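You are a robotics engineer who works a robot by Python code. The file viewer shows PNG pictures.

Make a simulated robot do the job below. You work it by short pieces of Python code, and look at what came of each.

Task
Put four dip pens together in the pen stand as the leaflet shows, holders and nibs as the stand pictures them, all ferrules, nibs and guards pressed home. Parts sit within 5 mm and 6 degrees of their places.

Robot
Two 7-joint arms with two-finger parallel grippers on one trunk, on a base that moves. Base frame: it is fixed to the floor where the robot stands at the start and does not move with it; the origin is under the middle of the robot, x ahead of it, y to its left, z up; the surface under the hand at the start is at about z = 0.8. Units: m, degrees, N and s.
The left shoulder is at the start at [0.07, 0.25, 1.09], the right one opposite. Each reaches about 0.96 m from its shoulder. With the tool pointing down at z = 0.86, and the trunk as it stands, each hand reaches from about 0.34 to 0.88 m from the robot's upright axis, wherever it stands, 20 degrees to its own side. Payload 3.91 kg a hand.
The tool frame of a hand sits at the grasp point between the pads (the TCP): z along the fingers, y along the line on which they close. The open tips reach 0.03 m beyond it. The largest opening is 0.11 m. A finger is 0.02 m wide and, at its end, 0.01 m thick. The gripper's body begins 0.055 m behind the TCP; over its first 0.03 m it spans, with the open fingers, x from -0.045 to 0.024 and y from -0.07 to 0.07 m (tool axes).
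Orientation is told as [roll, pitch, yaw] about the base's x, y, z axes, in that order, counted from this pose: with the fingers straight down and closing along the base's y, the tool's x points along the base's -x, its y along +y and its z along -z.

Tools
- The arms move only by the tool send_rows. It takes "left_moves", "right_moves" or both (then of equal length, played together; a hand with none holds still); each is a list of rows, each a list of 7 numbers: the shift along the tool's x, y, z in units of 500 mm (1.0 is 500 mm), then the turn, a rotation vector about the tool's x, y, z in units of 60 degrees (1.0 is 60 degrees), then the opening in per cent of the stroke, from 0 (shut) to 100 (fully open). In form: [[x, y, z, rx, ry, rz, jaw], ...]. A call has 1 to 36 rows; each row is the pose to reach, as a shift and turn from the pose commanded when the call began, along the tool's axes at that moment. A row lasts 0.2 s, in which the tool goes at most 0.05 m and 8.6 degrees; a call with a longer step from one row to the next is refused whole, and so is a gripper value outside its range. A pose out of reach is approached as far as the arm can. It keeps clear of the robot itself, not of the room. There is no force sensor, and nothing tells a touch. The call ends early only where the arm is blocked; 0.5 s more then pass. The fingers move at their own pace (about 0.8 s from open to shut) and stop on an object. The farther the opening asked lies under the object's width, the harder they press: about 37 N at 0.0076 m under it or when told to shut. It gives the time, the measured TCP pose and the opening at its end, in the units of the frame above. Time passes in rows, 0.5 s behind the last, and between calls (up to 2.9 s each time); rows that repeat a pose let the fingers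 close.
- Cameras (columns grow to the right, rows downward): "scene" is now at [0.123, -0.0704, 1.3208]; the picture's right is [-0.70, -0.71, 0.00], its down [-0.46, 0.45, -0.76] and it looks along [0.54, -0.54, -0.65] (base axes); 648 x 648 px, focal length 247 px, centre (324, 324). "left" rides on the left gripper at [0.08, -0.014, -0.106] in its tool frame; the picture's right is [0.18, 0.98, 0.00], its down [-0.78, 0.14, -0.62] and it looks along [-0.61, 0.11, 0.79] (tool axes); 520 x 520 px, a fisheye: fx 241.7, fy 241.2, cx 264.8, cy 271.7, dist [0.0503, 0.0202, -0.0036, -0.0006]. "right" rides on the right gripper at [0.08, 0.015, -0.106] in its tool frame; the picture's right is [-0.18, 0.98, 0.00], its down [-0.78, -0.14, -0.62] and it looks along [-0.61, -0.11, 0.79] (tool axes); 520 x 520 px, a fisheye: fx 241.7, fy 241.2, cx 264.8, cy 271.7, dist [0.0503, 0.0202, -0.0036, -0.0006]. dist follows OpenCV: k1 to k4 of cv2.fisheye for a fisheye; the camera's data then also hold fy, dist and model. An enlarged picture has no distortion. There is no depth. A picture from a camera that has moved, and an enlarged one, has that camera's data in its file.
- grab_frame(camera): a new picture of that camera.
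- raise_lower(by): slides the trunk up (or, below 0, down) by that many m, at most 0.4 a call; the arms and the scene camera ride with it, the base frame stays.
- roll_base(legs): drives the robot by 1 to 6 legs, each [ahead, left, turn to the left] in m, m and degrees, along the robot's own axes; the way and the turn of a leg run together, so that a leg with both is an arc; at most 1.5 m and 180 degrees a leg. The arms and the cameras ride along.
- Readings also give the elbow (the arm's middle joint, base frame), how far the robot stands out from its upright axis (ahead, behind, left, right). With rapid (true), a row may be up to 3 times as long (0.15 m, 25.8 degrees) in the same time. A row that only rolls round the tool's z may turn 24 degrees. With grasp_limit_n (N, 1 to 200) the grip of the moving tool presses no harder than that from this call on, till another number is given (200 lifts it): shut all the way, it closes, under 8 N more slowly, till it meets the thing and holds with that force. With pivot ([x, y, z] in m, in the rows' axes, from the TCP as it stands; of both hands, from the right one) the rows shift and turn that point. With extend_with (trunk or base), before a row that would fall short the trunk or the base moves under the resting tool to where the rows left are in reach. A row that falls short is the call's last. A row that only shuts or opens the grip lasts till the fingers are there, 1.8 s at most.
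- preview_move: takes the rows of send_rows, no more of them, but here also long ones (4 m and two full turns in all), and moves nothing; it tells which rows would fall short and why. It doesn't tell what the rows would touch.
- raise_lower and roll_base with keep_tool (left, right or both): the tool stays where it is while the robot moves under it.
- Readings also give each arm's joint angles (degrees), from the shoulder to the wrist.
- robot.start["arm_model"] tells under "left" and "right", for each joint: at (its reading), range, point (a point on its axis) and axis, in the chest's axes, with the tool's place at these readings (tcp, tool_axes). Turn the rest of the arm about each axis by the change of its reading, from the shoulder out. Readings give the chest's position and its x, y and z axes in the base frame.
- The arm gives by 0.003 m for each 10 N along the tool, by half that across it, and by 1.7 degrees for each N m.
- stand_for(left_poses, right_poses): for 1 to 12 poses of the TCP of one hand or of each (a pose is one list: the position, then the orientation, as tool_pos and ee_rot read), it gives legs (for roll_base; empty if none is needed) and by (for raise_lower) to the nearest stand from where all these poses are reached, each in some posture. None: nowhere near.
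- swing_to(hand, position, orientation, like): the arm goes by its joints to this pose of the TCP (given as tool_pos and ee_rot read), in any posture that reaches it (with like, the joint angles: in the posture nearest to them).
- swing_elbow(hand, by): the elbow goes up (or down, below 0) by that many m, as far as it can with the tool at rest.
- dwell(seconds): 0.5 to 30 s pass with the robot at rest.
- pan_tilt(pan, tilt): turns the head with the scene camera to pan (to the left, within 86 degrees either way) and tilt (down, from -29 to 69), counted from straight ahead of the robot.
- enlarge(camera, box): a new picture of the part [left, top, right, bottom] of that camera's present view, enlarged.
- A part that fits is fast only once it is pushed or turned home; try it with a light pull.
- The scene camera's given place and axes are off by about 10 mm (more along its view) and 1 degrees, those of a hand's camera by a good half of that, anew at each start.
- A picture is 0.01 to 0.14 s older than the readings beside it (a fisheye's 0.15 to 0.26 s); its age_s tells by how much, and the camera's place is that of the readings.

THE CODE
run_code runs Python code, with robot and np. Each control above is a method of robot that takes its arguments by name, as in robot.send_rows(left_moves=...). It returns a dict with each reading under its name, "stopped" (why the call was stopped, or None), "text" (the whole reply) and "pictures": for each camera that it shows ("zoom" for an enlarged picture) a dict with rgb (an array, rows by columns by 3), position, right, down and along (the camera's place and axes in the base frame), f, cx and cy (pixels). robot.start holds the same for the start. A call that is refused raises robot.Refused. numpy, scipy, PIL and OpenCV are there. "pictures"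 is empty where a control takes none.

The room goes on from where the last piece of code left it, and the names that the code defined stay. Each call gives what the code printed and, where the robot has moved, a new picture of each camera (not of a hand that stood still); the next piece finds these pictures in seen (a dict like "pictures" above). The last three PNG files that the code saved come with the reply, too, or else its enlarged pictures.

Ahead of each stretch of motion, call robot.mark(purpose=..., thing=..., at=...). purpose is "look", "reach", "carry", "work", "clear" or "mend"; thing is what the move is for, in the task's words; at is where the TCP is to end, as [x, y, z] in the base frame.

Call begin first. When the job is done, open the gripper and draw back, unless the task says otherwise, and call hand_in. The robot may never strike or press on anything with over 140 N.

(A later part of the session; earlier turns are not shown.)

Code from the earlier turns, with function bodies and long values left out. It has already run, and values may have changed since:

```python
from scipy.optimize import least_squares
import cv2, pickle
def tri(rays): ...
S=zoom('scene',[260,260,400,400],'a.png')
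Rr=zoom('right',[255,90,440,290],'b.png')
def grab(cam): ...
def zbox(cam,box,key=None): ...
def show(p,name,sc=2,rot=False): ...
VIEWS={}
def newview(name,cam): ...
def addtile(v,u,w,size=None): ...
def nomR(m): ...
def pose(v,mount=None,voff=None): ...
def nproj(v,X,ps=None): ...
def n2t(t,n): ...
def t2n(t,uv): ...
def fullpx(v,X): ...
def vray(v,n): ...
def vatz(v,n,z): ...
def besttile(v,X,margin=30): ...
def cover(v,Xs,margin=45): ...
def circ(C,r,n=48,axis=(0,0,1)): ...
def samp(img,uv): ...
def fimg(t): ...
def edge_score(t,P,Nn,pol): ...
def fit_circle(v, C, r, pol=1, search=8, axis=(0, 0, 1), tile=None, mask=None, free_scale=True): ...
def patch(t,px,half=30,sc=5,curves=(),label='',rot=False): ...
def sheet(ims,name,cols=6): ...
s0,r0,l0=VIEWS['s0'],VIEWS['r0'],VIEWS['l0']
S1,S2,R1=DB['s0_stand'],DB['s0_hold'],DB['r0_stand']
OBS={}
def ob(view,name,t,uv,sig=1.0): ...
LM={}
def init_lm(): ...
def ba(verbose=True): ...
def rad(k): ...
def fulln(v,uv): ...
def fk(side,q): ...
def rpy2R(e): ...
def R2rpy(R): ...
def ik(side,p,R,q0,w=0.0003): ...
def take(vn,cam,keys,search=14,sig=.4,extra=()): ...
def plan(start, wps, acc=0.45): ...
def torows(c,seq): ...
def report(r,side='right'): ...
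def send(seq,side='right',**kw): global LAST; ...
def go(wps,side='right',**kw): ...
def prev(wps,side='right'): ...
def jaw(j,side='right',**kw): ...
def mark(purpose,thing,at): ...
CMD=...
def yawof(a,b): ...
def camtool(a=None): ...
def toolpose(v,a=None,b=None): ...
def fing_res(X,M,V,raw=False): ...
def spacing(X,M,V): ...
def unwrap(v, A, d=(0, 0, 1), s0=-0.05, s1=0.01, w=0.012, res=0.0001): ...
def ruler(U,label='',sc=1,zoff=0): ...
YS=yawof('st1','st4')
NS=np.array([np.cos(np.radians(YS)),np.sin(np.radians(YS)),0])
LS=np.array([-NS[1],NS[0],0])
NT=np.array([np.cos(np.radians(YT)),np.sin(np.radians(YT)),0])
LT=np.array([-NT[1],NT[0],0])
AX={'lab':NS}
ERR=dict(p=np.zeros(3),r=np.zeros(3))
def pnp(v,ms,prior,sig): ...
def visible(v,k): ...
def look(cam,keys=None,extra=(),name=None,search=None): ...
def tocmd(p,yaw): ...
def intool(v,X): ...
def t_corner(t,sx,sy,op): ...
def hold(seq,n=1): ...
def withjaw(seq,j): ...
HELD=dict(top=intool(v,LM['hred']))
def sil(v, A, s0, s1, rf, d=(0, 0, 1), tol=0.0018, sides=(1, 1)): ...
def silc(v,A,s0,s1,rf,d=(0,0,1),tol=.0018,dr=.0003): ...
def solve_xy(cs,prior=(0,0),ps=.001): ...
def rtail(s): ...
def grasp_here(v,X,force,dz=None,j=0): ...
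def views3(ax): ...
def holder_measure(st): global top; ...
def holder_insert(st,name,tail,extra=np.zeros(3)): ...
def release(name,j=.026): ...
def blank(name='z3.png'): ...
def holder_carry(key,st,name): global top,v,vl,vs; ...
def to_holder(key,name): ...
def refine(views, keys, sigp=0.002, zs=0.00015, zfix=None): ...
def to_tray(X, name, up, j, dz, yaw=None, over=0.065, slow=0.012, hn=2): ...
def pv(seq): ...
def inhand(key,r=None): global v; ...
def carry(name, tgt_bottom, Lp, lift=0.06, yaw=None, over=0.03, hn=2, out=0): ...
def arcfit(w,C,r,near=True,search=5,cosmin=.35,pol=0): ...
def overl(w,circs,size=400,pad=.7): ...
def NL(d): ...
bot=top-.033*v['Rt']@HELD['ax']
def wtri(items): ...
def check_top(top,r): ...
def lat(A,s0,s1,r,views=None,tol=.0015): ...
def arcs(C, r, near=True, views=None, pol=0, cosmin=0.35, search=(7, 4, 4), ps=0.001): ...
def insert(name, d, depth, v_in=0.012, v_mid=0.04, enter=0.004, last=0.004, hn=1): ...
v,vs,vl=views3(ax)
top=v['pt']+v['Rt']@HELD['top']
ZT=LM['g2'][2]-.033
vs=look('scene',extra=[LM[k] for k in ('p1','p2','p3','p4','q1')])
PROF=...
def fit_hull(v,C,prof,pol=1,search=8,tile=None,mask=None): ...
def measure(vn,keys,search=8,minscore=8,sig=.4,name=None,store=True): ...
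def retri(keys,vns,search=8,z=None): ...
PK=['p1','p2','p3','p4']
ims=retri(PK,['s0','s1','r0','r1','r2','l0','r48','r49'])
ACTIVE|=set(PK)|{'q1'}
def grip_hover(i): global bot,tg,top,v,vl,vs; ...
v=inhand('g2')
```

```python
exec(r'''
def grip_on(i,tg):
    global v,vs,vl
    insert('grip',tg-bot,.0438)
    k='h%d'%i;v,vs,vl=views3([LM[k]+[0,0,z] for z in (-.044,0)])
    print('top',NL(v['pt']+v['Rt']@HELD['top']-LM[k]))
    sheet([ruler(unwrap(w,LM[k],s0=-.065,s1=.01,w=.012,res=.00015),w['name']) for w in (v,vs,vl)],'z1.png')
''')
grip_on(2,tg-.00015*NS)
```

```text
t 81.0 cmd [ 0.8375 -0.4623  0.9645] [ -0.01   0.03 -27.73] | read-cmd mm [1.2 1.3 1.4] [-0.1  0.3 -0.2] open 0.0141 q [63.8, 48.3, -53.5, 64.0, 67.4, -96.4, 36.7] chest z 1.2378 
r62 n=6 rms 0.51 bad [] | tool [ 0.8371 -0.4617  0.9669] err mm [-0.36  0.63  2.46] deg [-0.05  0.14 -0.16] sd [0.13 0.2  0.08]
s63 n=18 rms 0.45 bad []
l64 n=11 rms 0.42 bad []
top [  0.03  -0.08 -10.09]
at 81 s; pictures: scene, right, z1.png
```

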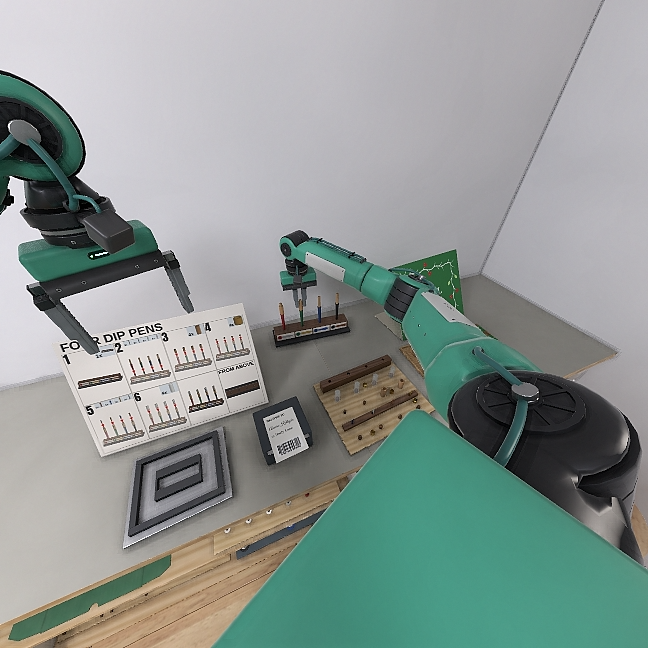

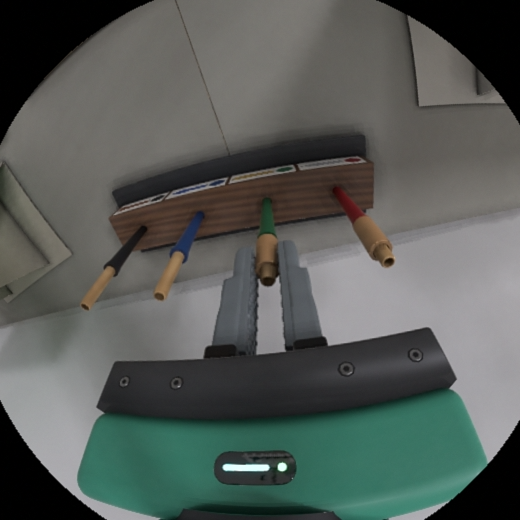

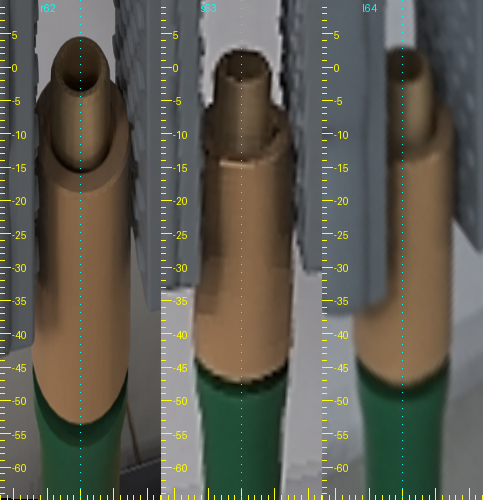

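```python
exec(r'''
def ease_release(name,dz,j):
    c=CMD['right'];mark('clear',name,c['p']+ERR['p']-[0,0,dz])
    seq=plan(c,[dict(p=c['p']-[0,0,dz],v=.01)]) if dz>0 else [dict(c)]
    send(withjaw(seq,j) if dz>0 else [dict(c,j=j)])
''')
ease_release('grip',.0008,.028)
ERRT=np.array([-.0007,.0017,.0022])
seq=to_tray(LM['g3'],'grip',.035,.026,.016)
assert pv(seq);send(seq)
v=look('right');print(intool(v,LM['g3'])*1e3);blank()
```

```text
t 81.7 cmd [ 0.8375 -0.4623  0.9637] [ -0.01   0.03 -27.73] | read-cmd mm [-1.1  2.3  1.4] [-0.3 -0.2 -0.2] open 0.028 q [63.5, 48.5, -53.6, 64.6, 67.1, -96.1, 37.1] chest z 1.2378 
20 every row is in reach
t 85.8 cmd [ 0.4581 -0.4536  0.8548] [ -0.01   0.03 -27.73] | read-cmd mm [-0.1  1.6  2.1] [-0.1  0.1  0. ] open 0.0267 q [27.1, 97.1, -67.2, 125.1, 69.8, -54.3, 63.9] chest z 1.239 
r65 n=5 rms 0.77 bad [] | tool [ 0.4573 -0.4524  0.8571] err mm [-0.75  1.24  2.3 ] deg [-0.08  0.07  0.03] sd [0.26 0.2  0.15]
[ 0.161   0.4632 16.1024]
at 86 s; pictures: scene, right, z3.png
```

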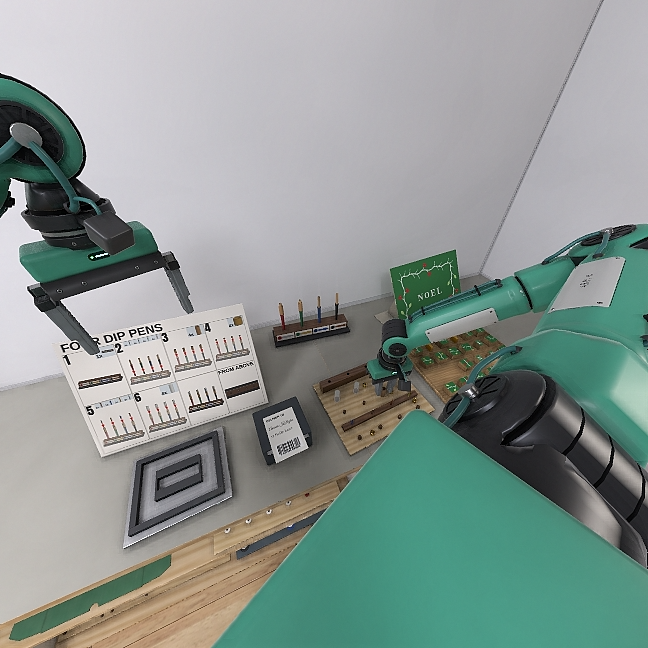

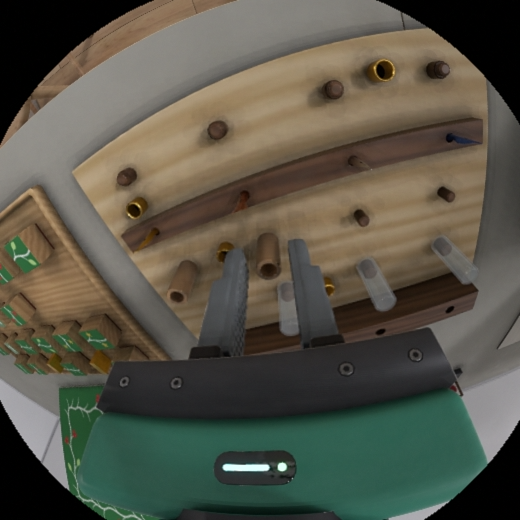

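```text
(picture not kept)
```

```python
jaw(0,grasp_limit_n=12)
v=inhand('g3');ACTIVE.add('q3')
ERRS=np.array([-.0004,.0008,.0022]);ERRSR=np.radians([-.08,.1,0])
for i in (1,2):ACTIVE.add('h%d'%i)
carry('grip',LM['h3']+[0,0,.003],.033)
grip_hover(3)
```

```text
t 87.4 cmd [ 0.4581 -0.4536  0.8548] [ -0.01   0.03 -27.73] | read-cmd mm [-0.3  2.   1.8] [-0.1  0.1  0. ] open 0.0142 q [27.1, 97.0, -67.2, 125.0, 69.9, -54.3, 63.8] chest z 1.239 
r66 n=4 rms 0.65 bad [] | tool [ 0.4572 -0.4523  0.857 ] err mm [-0.83  1.28  2.2 ] deg [-0.08 -0.    0.04] sd [0.27 0.3  0.16]
moved mm [-0.31 -0.33  0.  ] in hand [ 0.2   0.02 16.  ] r 4.89 res 0.54
22 every row is in reach
t 91.8 cmd [ 0.8055 -0.522   1.0116] [ -0.01   0.03 -27.73] | read-cmd mm [1.5 1.6 1.8] [-0.1 -0.   0. ] open 0.0142 q [64.6, 55.1, -50.6, 66.7, 69.2, -100.2, 32.4] chest z 1.2384 
r67 n=7 rms 1.43 bad [('h2', 2.9)] | tool [ 0.8055 -0.521   1.0132] err mm [0.08 1.01 1.55] deg [-0.14 -0.04  0.04] sd [0.17 0.16 0.1 ]
s68 n=17 rms 0.52 bad []
l69 n=12 rms 0.61 bad []
predicted [0.46 0.42 2.35]
   arc r7.5 shift NLz [ 0.33 -0.04 -0.03] chi 1.8
   arc r4.5 shift NLz [ 0.01 -0.14  0.17] chi 0.9
    r67 c -0.05 dr -0.00 sc 15    s68 c -0.15 dr -0.00 sc 59    l69 c -0.01 dr -0.04 sc 54 -> NL [-0.04  0.09]
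bottom-target [0.78 0.61 2.32]
at 92 s; pictures: scene, right, z2.png, z1.png
```

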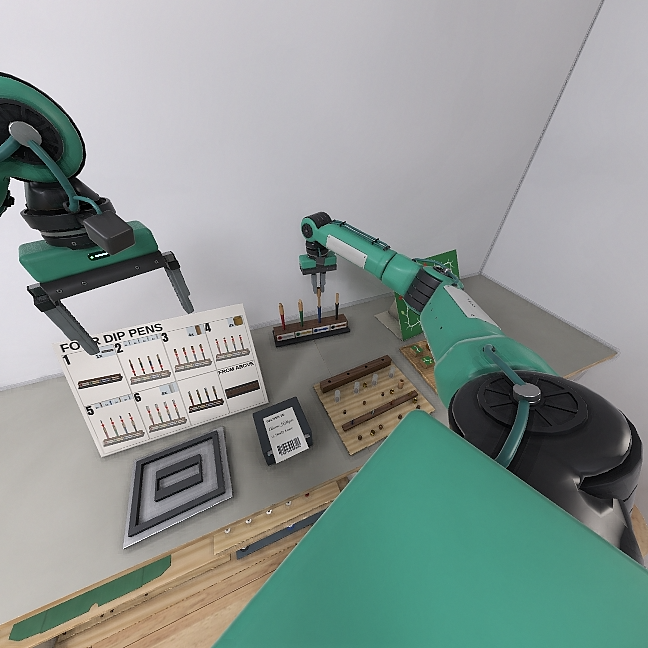

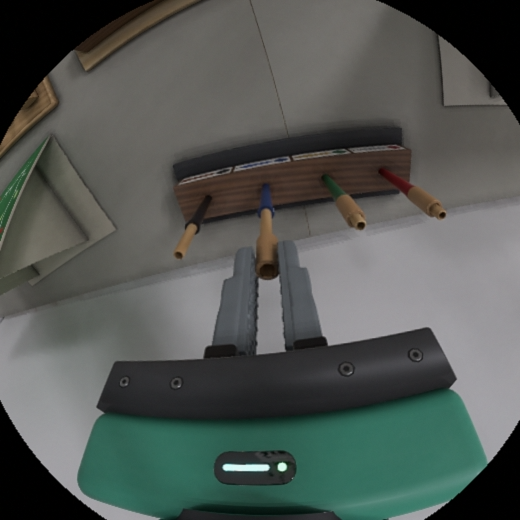

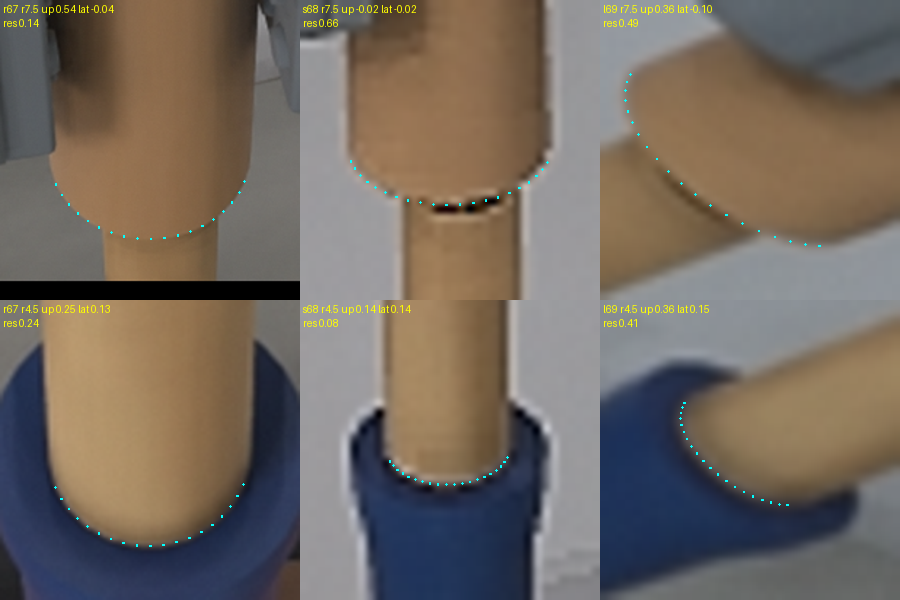

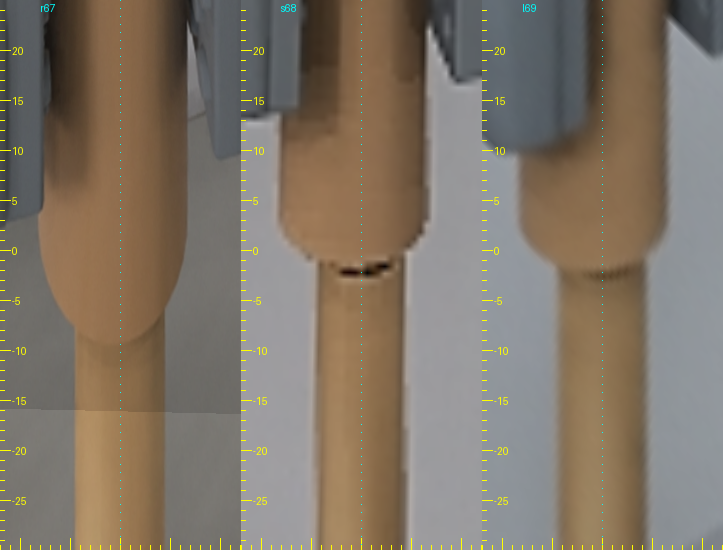

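```python
exec(r'''
def insert(name,d,depth,v_in=.012,v_mid=.04,enter=.004,last=.004,hn=1):
    c=CMD['right']['p']+d;mark('carry',name,c+ERR['p']-[0,0,depth])
    wps=[dict(p=c+[0,0,min(-d[2],max(.0015,-d[2]-.001))],v=.006),dict(p=c-[0,0,min(enter,depth)],v=v_in)]
    if depth>enter+last:wps.append(dict(p=c-[0,0,depth-last],v=v_mid))
    if depth>enter:wps.append(dict(p=c-[0,0,depth],v=.012))
    send(hold(plan(CMD['right'],wps),hn))
def grip_on(i,tg):
    global v,vs,vl
    insert('grip',tg-bot,.0446)
    k='h%d'%i;v,vs,vl=views3([LM[k]+[0,0,z] for z in (-.044,0)])
    print('top',NL(v['pt']+v['Rt']@HELD['top']-LM[k]))
    sheet([ruler(unwrap(w,LM[k],s0=-.065,s1=.01,w=.012,res=.00015),w['name']) for w in (v,vs,vl)],'z1.png')
''')
grip_on(3,tg+.00008*LS+.0001*NS)
```

```text
t 94.1 cmd [ 0.8046 -0.5221  0.9647] [ -0.01   0.03 -27.73] | read-cmd mm [-0.5  1.2  2.9] [-0.1  0.1  0. ] open 0.0142 q [60.5, 54.6, -50.6, 65.8, 68.5, -95.8, 32.0] chest z 1.2384 
r70 n=7 rms 1.07 bad [] | tool [ 0.8043 -0.5213  0.9682] err mm [-0.34  0.82  3.5 ] deg [-0.18 -0.01  0.02] sd [0.11 0.13 0.07]
s71 n=17 rms 0.39 bad []
l72 n=12 rms 0.61 bad []
top [-0.22 -0.51 -9.65]
at 94 s; pictures: scene, right, z1.png
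```

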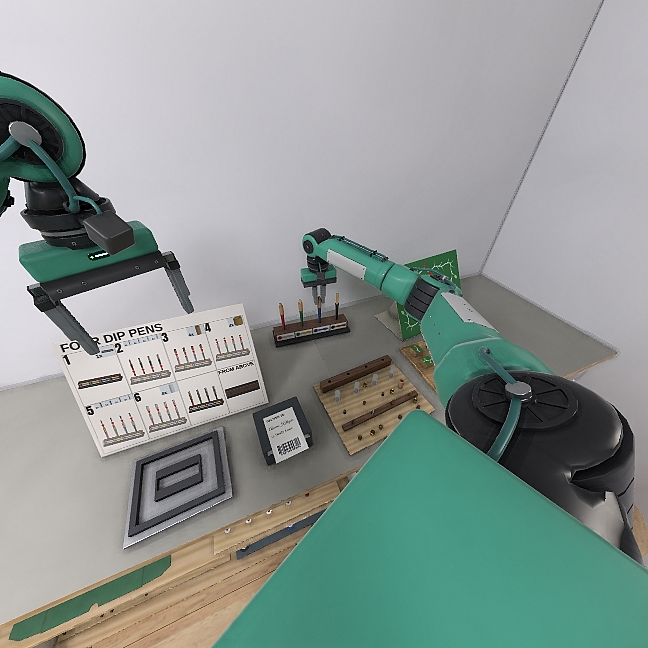

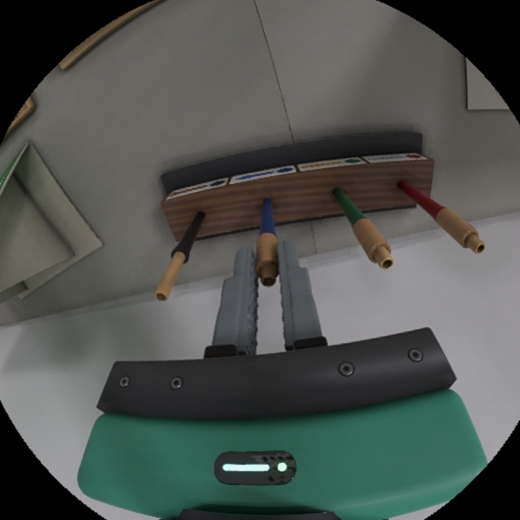

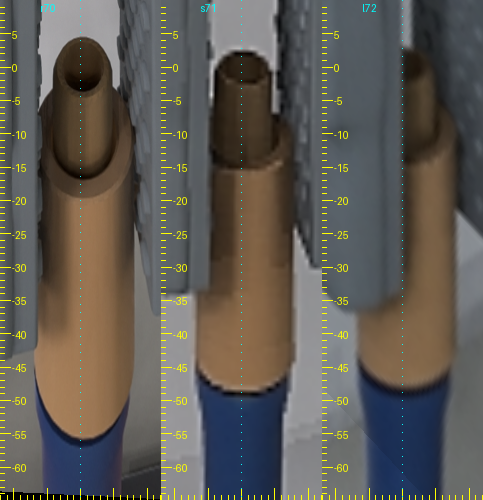

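```python
release('grip',.028)
ERRT=np.array([-.0008,.0013,.0022])
seq=to_tray(LM['g4'],'grip',.035,.026,.016)
assert pv(seq);send(seq)
v=look('right',name='z1.png');print(intool(v,LM['g4'])*1e3)
```

```text
t 94.7 cmd [ 0.8046 -0.5221  0.9647] [ -0.01   0.03 -27.73] | read-cmd mm [0.3 0.6 1.8] [-0.1  0.1  0. ] open 0.0282 q [60.6, 54.5, -50.7, 65.5, 68.5, -95.8, 31.8] chest z 1.2384 
20 every row is in reach
t 98.8 cmd [ 0.4379 -0.515   0.8548] [ -0.01   0.03 -27.73] | read-cmd mm [-0.2  2.7  0.8] [ 0. -0.  0.] open 0.0264 q [29.8, 102.9, -73.9, 120.1, 76.2, -46.9, 52.4] chest z 1.2391 
r73 n=3 rms 0.19 bad [] | tool [ 0.4358 -0.5131  0.857 ] err mm [-2.04  1.89  2.16] deg [-0.02  0.05  0.02] sd [0.37 0.3  0.23]
[-1.3869  0.0691 15.9625]
at 99 s; pictures: scene, right, z1.png
```

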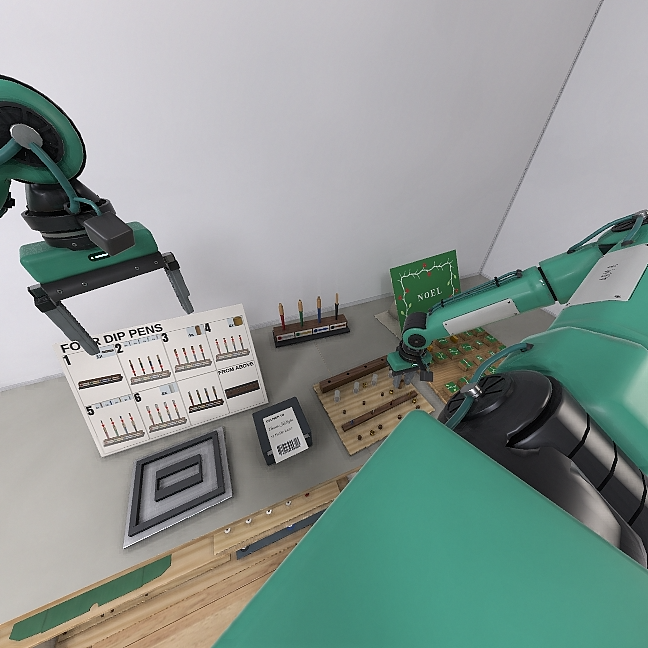

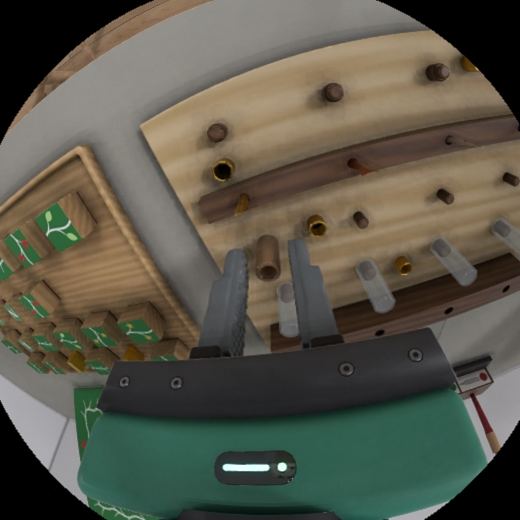

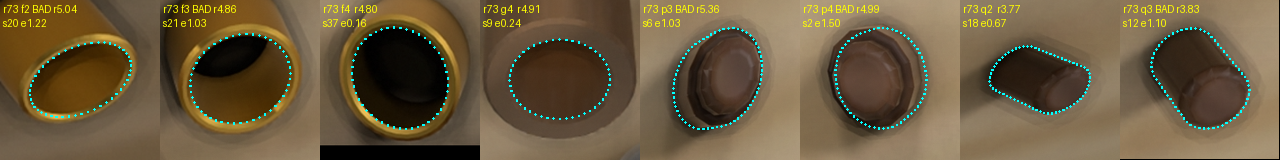

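```python
exec(r'''
def measure(vn,keys,search=8,minscore=8,sig=.4,name=None,store=True):
    v=VIEWS[vn];ims=[];out={}
    for k in keys:
        g=k.rstrip('0123456789')
        if g in PROF: m=fit_hull(v,LM[k],PROF[g],1 if g!='c' else 0,search);r0=PROF[g][0][1];lim=1.
        else: m=fit_circle(v,LM[k],rad(k),1,search,axis=AX.get(g,(0,0,1)));r0=rad(k);lim=.7
        if m is None:continue
        if np.ptp(m['P'],axis=0).max()>70:lim=1.25
        ok=m['score']>minscore and abs(m['r']/r0-1)<.08 and m['res']<lim
        if ok:
            out[k]=m
            if store:OBS[(vn,k)]=(m['n'],np.hypot(sig,m['res'])/m['tile']['f'])
        elif store:OBS.pop((vn,k),None)
        h=max(20,int(np.ptp(m['P'],axis=0).max()*.8))
        ims.append(patch(m['tile'],m['px'],h,80/h,[m['P']],'%s %s %s r%.2f\ns%.0f e%.2f'%(vn,k,'' if ok else 'BAD',m['r']*1e3,m['score'],m['res'])))
    if name:sheet(ims,name,8)
    return out,ims
''')
jaw(0,grasp_limit_n=12)
v=inhand('g4');ACTIVE.add('q4');ACTIVE.add('h3')
ERRS=np.array([-.0003,.0009,.002])
carry('grip',LM['h4']+[0,0,.003],.033)
grip_hover(4)
```

```text
t 100.0 cmd [ 0.4379 -0.515   0.8548] [ -0.01   0.03 -27.73] | read-cmd mm [-0.2  2.6  0.3] [0.1 0.2 0.1] open 0.0141 q [29.8, 102.8, -73.9, 119.9, 76.7, -47.0, 51.9] chest z 1.2391 
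r74 n=5 rms 0.85 bad [] | tool [ 0.4362 -0.5138  0.8569] err mm [-1.71  1.22  2.07] deg [0.04 0.13 0.07] sd [0.34 0.37 0.28]
moved mm [-0.07 -0.52  0.  ] in hand [-0.99  0.02 15.87] r 4.88 res 0.48
22 every row is in reach
t 104.5 cmd [ 0.7728 -0.582   1.0117] [ -0.01   0.03 -27.73] | read-cmd mm [1.3 1.5 1.6] [ 0.1 -0.   0. ] open 0.014 q [61.4, 60.4, -47.5, 65.7, 70.2, -99.2, 26.2] chest z 1.2413 
r75 n=7 rms 1.19 bad [] | tool [ 0.7729 -0.5817  1.0131] err mm [0.07 0.33 1.37] deg [-0.04 -0.06  0.03] sd [0.18 0.13 0.12]
s76 n=18 rms 0.60 bad []
l77 n=12 rms 0.68 bad []
predicted [ 0.7  -0.24  2.37]
   arc r7.5 shift NLz [-0.08  0.02  0.36] chi 1.6
   arc r4.5 shift NLz [-0.24  0.19  0.35] chi 1.4
    r75 c 0.04 dr -0.02 sc 14    s76 c 0.18 dr -0.08 sc 72    l77 c 0.10 dr -0.07 sc 69 -> NL [-0.12 -0.06]
bottom-target [ 0.99 -0.52  2.73]
at 105 s; pictures: scene, right, z2.png, z1.png
```

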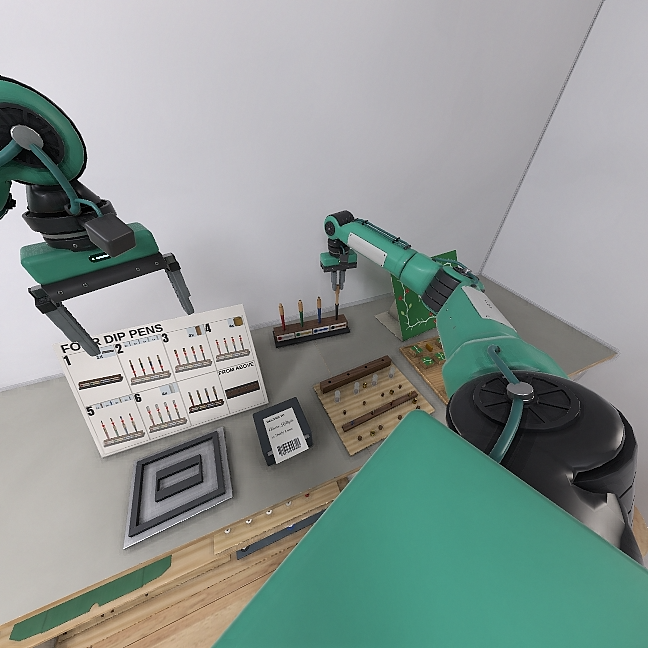

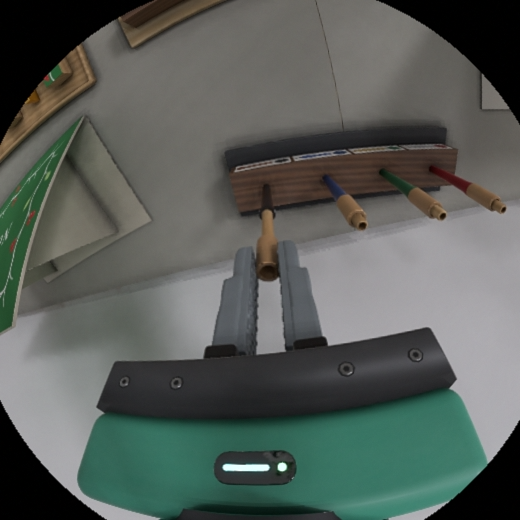

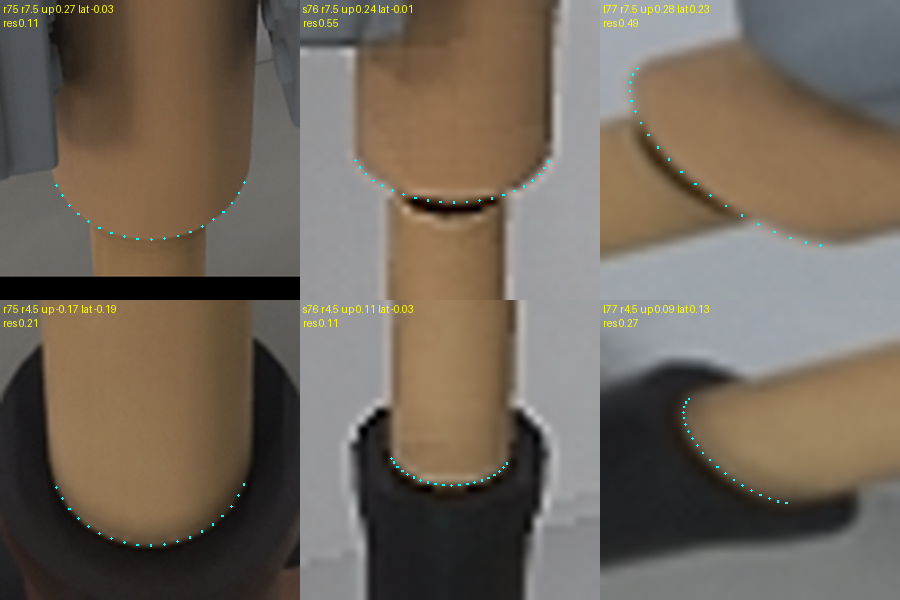

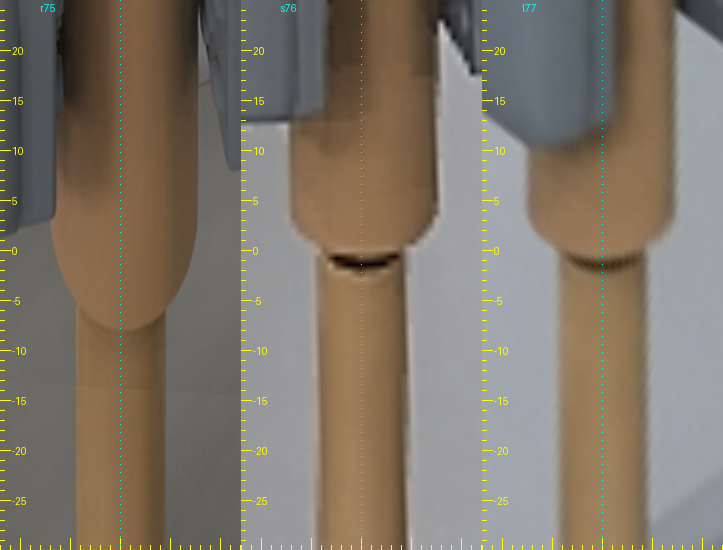

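```python
grip_on(4,tg+.0001*NS-.00008*LS)
```

```text
t 107.0 cmd [ 0.7722 -0.5812  0.9644] [ -0.01   0.03 -27.73] | read-cmd mm [0.5 1.9 1. ] [0.  0.2 0. ] open 0.0136 q [57.1, 59.7, -47.5, 64.9, 69.9, -94.7, 26.0] chest z 1.2413 
r78 n=6 rms 0.64 bad [] | tool [ 0.7717 -0.58    0.9668] err mm [-0.57  1.22  2.48] deg [0.04 0.08 0.01] sd [0.17 0.09 0.1 ]
s79 n=18 rms 0.62 bad []
l80 n=12 rms 0.65 bad []
top [ -1.42   0.71 -10.49]
at 107 s; pictures: scene, right, z1.png
```

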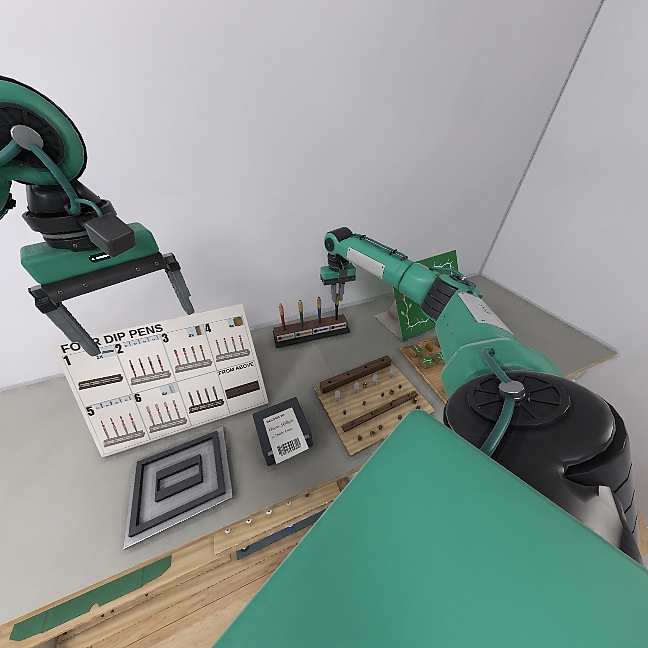

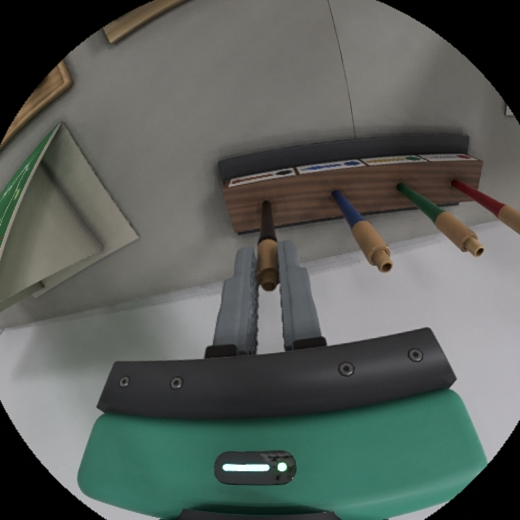

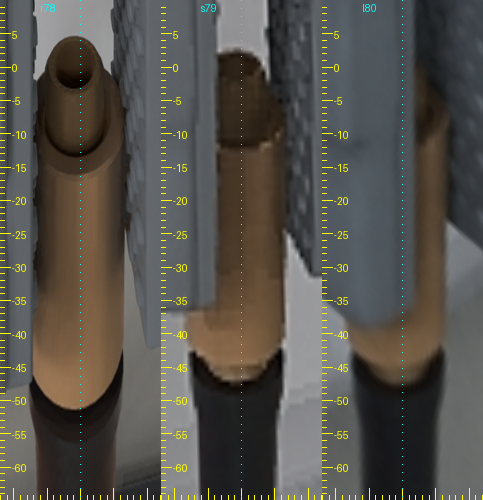

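```python
c=CMD['right'];p=c['p']+.0007*NS-.0004*LS-[0,0,.0025]
mark('carry','grip',p+ERR['p'])
send(hold(plan(c,[dict(p=p,v=.008)]),1))
release('grip',.028)
ACTIVE.add('h4')
v,vs,vl=views3([LM['h%d'%i]+[0,0,z] for z in (-.044,0) for i in (1,2,3,4)])
refine([v,vs,vl],['h1','h2','h3','h4'],zs=.0002,zfix=LM['st1'][2]+.118)
sheet([ruler(unwrap(w,LM['h%d'%i],s0=-.06,s1=.01,w=.011,res=.00013),w['name']) for w in (vs,v) for i in (1,2,3,4)],'z1.png',8)
```

```text
t 107.7 cmd [ 0.7727 -0.5819  0.9619] [ -0.01   0.03 -27.73] | read-cmd mm [0.4 0.7 2.5] [0.  0.2 0. ] open 0.0136 q [57.0, 59.6, -47.5, 64.5, 69.8, -94.5, 25.7] chest z 1.2413 
t 108.7 cmd [ 0.7727 -0.5819  0.9619] [ -0.01   0.03 -27.73] | read-cmd mm [0.6 1.2 3.3] [0.  0.1 0. ] open 0.0285 q [57.0, 59.6, -47.5, 64.5, 69.7, -94.4, 25.8] chest z 1.2413 
r81 n=6 rms 0.66 bad [] | tool [ 0.7723 -0.5812  0.9643] err mm [-0.4   0.69  2.4 ] deg [-0.06 -0.01  0.04] sd [0.15 0.09 0.09]
s82 n=18 rms 0.61 bad []
l83 n=12 rms 0.67 bad []
   h1 N,L,z [  0.06  -0.1  118.  ] sd [0.29 0.33 0.2 ] seen ['l83']
   h2 N,L,z [  0.19  -0.17 118.04] sd [0.21 0.2  0.13] seen ['r81', 's82', 'l83']
   h3 N,L,z [ -0.01  -0.2  118.07] sd [0.2  0.19 0.15] seen ['r81', 's82', 'l83']
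   h4 N,L,z [  0.09  -0.2  118.  ] sd [2.  2.  0.2] seen []
   cost 3.6
   err [-0.2669  0.509   2.3753] [-0.0005  0.0556  0.0353]
at 109 s; pictures: scene, right, z1.png
```

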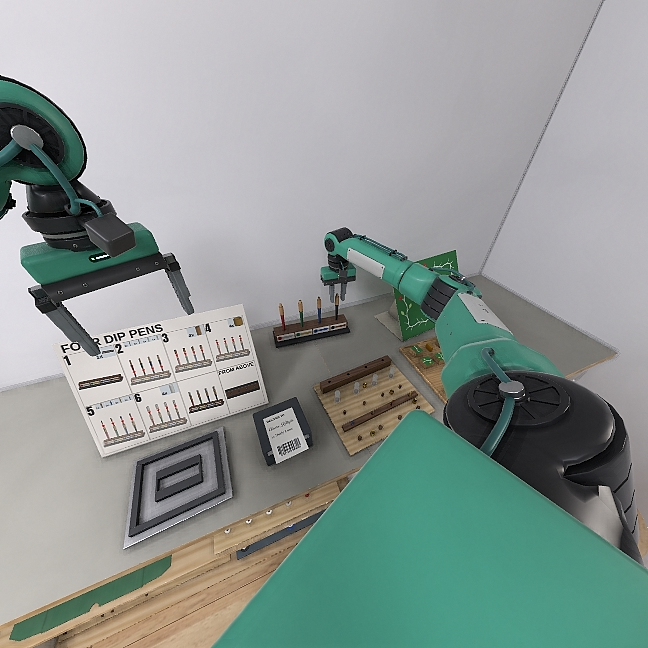

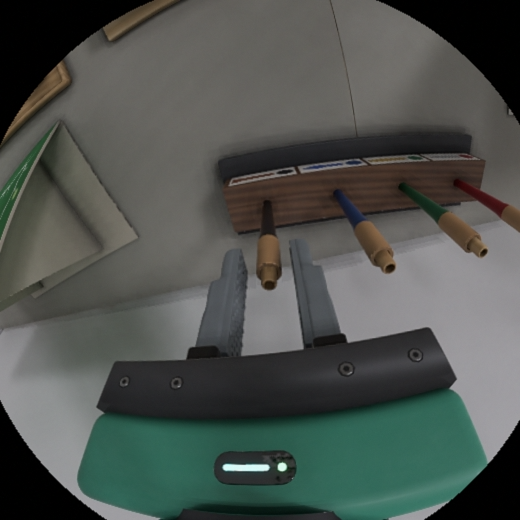

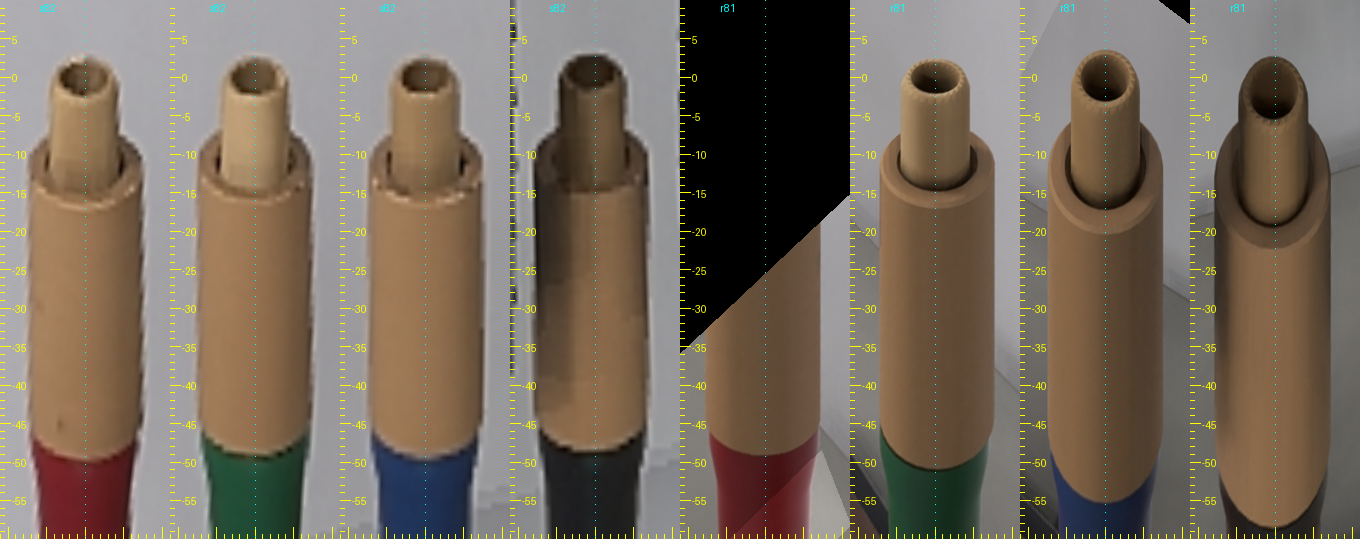

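```python
# nib rack top corners and nib holes from the first head picture; height from the hand picture
zr=tri([vray(s0,t2n(S,(146,497))),vray(r0,t2n(Rr,(363,283)))]);print(zr)
ZR=ZT+.012
O=LM['g1']
for nm,a in dict(BL=(232,1195),FL=(258,1249),BR=(1226,828),FR=(1261,869)).items():
    X=vatz(s0,t2n(S2,np.array(a)/2),ZR);print(nm,X,((X-O)@NT*1e3).round(1),((X-O)@LT*1e3).round(1))
for k,a in dict(n1=(366,1177),n2=(643,1073),n3=(903,977),n4=(1146,885)).items():
    LM[k]=vatz(s0,t2n(S2,np.array(a)/2),ZR);print(k,LM[k],((LM[k]-O)@NT*1e3).round(1),((LM[k]-O)@LT*1e3).round(1))
for nm,a in dict(BL=(20,728),FL=(52,786),BR=(932,449),FR=(978,497)).items():
    X=vatz(s0,t2n(S2,np.array(a)/2),.837);print('rack',nm,X,((X-O)@NT*1e3).round(1),((X-O)@LT*1e3).round(1))
for i in (1,2,3,4):LM['c%d'%i]=np.r_[(LM['g%d'%i]+.0445*NT)[:2],.852]
ims=retri(['c1','c2','c3','c4'],['s0','s1','r0','r1','r2','l0','l1','r12','r14','r33'],10)
sheet(ims,'z1.png',8)
for k in ('f1','f2','f3','f4','p1','p2','p4','c1','c2','c3','c4'):print(k,((LM[k]-O)@NT*1e3).round(1),((LM[k]-O)@LT*1e3).round(1))
ims=[ruler(unwrap(VIEWS[w],LM[k],s0=-.008,s1=.034,w=.008,res=.00007),w+k) for w in ('s0',) for k in ('n1','n2','n3','n4')]
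sheet(ims,'z2.png',4)
```

```text
(array([ 0.474 , -0.2919,  0.8213]), [np.float64(0.00022521551440311184), np.float64(0.00022521551440307286)])
BL [ 0.4745 -0.2916  0.82  ] -33.8 27.6
FL [ 0.4596 -0.2867  0.82  ] -49.5 27.7
BR [ 0.3967 -0.5284  0.82  ] -33.8 -221.6
FR [ 0.3826 -0.5231  0.82  ] -48.9 -221.0
n1 [ 0.4585 -0.3148  0.82  ] -41.7 0.6
n2 [ 0.4384 -0.3765  0.82  ] -41.6 -64.3
n3 [ 0.418 -0.438  0.82 ] -41.8 -129.1
n4 [ 0.3981 -0.4999  0.82  ] -41.5 -194.1
rack BL [ 0.6094 -0.3363  0.837 ] 108.4 27.2
rack FL [ 0.5874 -0.3298  0.837 ] 85.4 26.5
rack BR [ 0.5309 -0.5742  0.837 ] 107.9 -223.4
rack FR [ 0.5085 -0.5669  0.837 ] 84.4 -223.4
c1 [ 0.5407 -0.3424  0.8512] [0.25 0.2  0.39] shift [ 0.45 -0.16 -0.81] [('s0', np.float64(0.02)), ('s1', np.float64(0.12)), ('r1', np.float64(0.05)), ('r12', np.float64(0.11)), ('r14', np.float64(0.11)), ('r33', np.float64(0.1))]
c2 [ 0.5204 -0.4042  0.8512] [0.29 0.26 0.42] shift [ 0.44 -0.25 -0.81] [('s0', np.float64(0.06)), ('s1', np.float64(0.11)), ('r1', np.float64(0.23))]
c3 [ 0.5001 -0.466   0.8511] [0.08 0.08 0.3 ] shift [ 0.41 -0.23 -0.89] [('s0', np.float64(0.29)), ('s1', np.float64(0.07)), ('r0', np.float64(0.12)), ('r1', np.float64(0.22)), ('r2', np.float64(0.01)), ('r12', np.float64(0.04)), ('r14', np.float64(0.05))]
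c4 [ 0.4799 -0.5279  0.8511] [0.21 0.23 0.55] shift [ 0.52 -0.35 -0.92] [('s0', np.float64(0.32)), ('s1', np.float64(0.25)), ('r1', np.float64(0.08))]
f1 -84.3 -36.5
f2 50.9 -99.9
f3 -4.8 -159.6
f4 -59.3 -200.5
p1 -80.0 0.0
p2 -80.1 -65.0
p4 -80.1 -194.9
c1 45.0 -0.0
c2 44.9 -65.1
c3 44.9 -130.1
c4 45.0 -195.2
at 109 s; pictures: z1.png, z2.png
```

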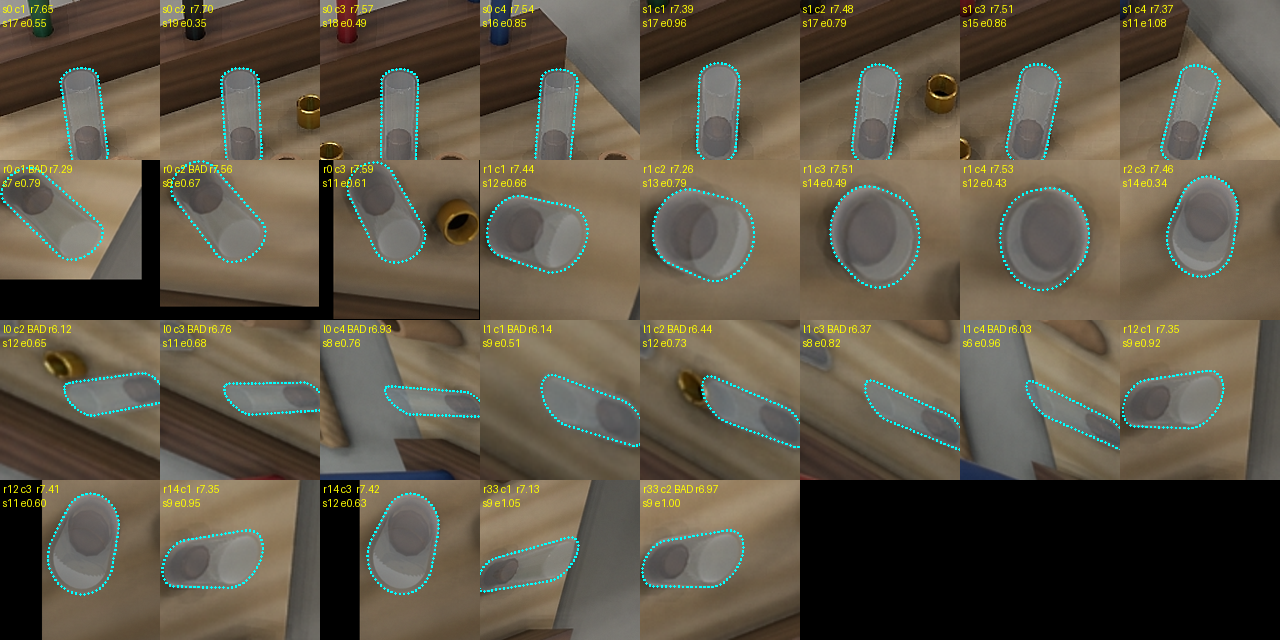

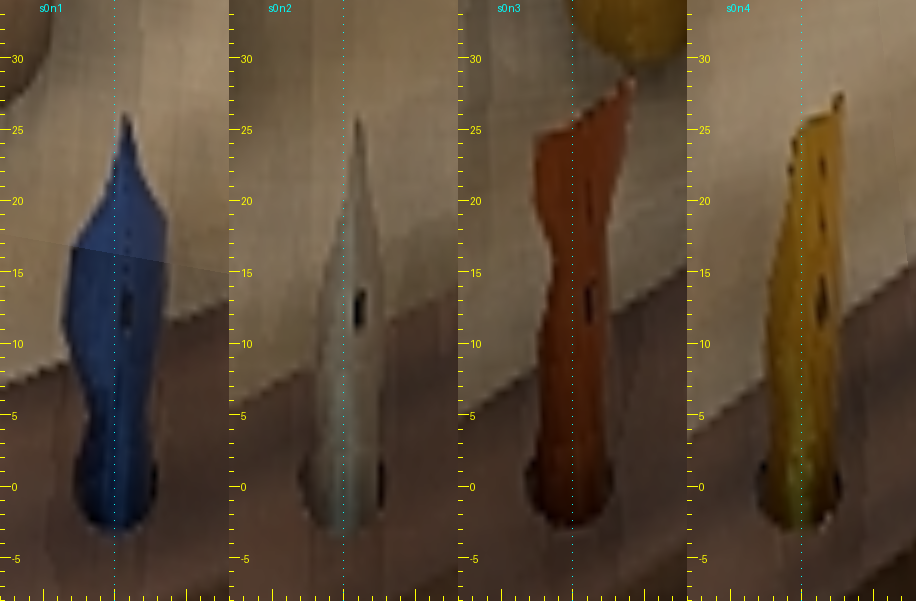

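```python
ZR=.8212
for k,a in dict(n1=(366,1177),n2=(643,1073),n3=(903,977),n4=(1146,885)).items(): LM[k]=vatz(s0,t2n(S2,np.array(a)/2),ZR)
print([((LM[k]-O)@NT*1e3).round(1) for k in ('n1','n2','n3','n4')],[((vatz(s0,t2n(S2,np.array(a)/2),ZR)-O)@NT*1e3).round(1) for a in ((232,1195),(258,1249),(1226,828),(1261,869))])
def T2W(n,l,z): return np.r_[(O+n*NT+l*LT)[:2],z]
def obstacles(skip=()):
    P=[]
    def cyl(C,r,z1):
        for z in np.linspace(ZT,z1,max(2,int((z1-ZT)/.003))):P.append(circ(np.r_[C[:2],z],r,24))
    for i in (1,2,3,4):
        cyl(LM['p%d'%i],.005,.820);cyl(LM['q%d'%i],.004,.820)
        if 'c%d'%i not in skip:cyl(LM['c%d'%i],.0076,.852)
        if 'n%d'%i not in skip:cyl(LM['n%d'%i],.004,.848)
        if 'f%d'%i not in skip:cyl(LM['f%d'%i],.0058,.818)
    for n,z1 in ((-.0505,ZR),(-.0345,ZR),(.0845,.838)):
        for z in np.linspace(ZT,z1,8):P.append(np.array([T2W(n,l,z) for l in np.arange(-.223,.028,.001)]))
    return np.vstack(P)
def clearance(p,yaw,op,P):
    Q=(P-p)@rpy2R([0,0,yaw]);Q[:,1]=np.abs(Q[:,1]);best=1
    for th,z1 in ((.0115,.03),(.0175,.010),(.021,-.02)):
        lo=np.array([-.01,op/2,-.06]);hi=np.array([.01,op/2+th,z1]);best=min(best,np.linalg.norm(np.maximum(np.maximum(lo-Q,Q-hi),0),axis=1).min())
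    return best
for k in ('f1','f2','f3','f4'):
    P=obstacles([k]);p=np.r_[LM[k][:2],ZT+.033]-(.0035*NT if k=='f4' else 0)
    print(k,{y:round(clearance(p,y,.02,P)*1e3,1) for y in (-108,-90,-75,-60,-45,-35,-27,-22,-18,-14,-5,5,15,25,40,55,72)})
```

```text
[np.float64(-42.7), np.float64(-42.5), np.float64(-42.8), np.float64(-42.4)] [np.float64(-34.7), np.float64(-50.4), np.float64(-34.8), np.float64(-49.8)]
f1 {-108: np.float64(11.6), -90: np.float64(10.2), -75: np.float64(10.3), -60: np.float64(7.1), -45: np.float64(1.9), -35: np.float64(0.5), -27: np.float64(1.0), -22: np.float64(1.7), -18: np.float64(2.0), -14: np.float64(2.2), -5: np.float64(2.2), 5: np.float64(1.4), 15: np.float64(0.3), 25: np.float64(1.8), 40: np.float64(7.0), 55: np.float64(10.3), 72: np.float64(11.6)}
f2 {-108: np.float64(6.1), -90: np.float64(4.4), -75: np.float64(4.5), -60: np.float64(0.0), -45: np.float64(0.0), -35: np.float64(0.0), -27: np.float64(0.0), -22: np.float64(0.0), -18: np.float64(0.0), -14: np.float64(0.0), -5: np.float64(0.0), 5: np.float64(0.0), 15: np.float64(0.0), 25: np.float64(2.3), 40: np.float64(5.0), 55: np.float64(4.4), 72: np.float64(6.1)}
f3 {-108: np.float64(8.1), -90: np.float64(6.1), -75: np.float64(6.2), -60: np.float64(3.2), -45: np.float64(3.0), -35: np.float64(4.2), -27: np.float64(4.5), -22: np.float64(4.4), -18: np.float64(4.1), -14: np.float64(3.6), -5: np.float64(2.4), 5: np.float64(3.2), 15: np.float64(6.2), 25: np.float64(7.7), 40: np.float64(6.1), 55: np.float64(6.2), 72: np.float64(8.1)}
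f4 {-108: np.float64(0.0), -90: np.float64(0.0), -75: np.float64(0.0), -60: np.float64(0.0), -45: np.float64(0.0), -35: np.float64(0.0), -27: np.float64(0.0), -22: np.float64(0.9), -18: np.float64(2.3), -14: np.float64(0.8), -5: np.float64(0.0), 5: np.float64(0.0), 15: np.float64(0.0), 25: np.float64(0.0), 40: np.float64(0.0), 55: np.float64(0.0), 72: np.float64(0.0)}
at 109 s; pictures: none, as the robot has not moved
```

```python
PROF['c']=[(-.0432,.0075),(-.0005,.0075),(0,.007)]
ERRT=np.array([-.0011,.0015,.0022]);DYAW=-27.73-YS
seq=to_tray(LM['f3'],'ferrule',.035,.020,ZT+.033-LM['f3'][2],over=.06)
assert pv(seq);send(seq)
v=look('right',name='z1.png');print(intool(v,LM['f3'])*1e3,'tips over tray',v['pt'][2]-.03-ZT)
show(zbox('right',[217,205,317,305]),'z2.png',1.5)
```

```text
19 every row is in reach
t 112.6 cmd [ 0.4447 -0.48    0.8388] [ -0.01   0.03 -27.73] | read-cmd mm [-0.6  2.   2. ] [ 0.2 -0.1  0.1] open 0.0206 q [27.0, 98.5, -71.7, 121.9, 70.1, -48.5, 60.1] chest z 1.2412 
r84 n=8 rms 0.84 bad [] | tool [ 0.4434 -0.4789  0.8408] err mm [-1.33  1.1   1.98] deg [ 0.24 -0.12  0.13] sd [0.22 0.2  0.15]
[-0.0276  0.364  22.5218] tips over tray 0.002779447964057602
at 113 s; pictures: scene, right, z1.png, z2.png
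```

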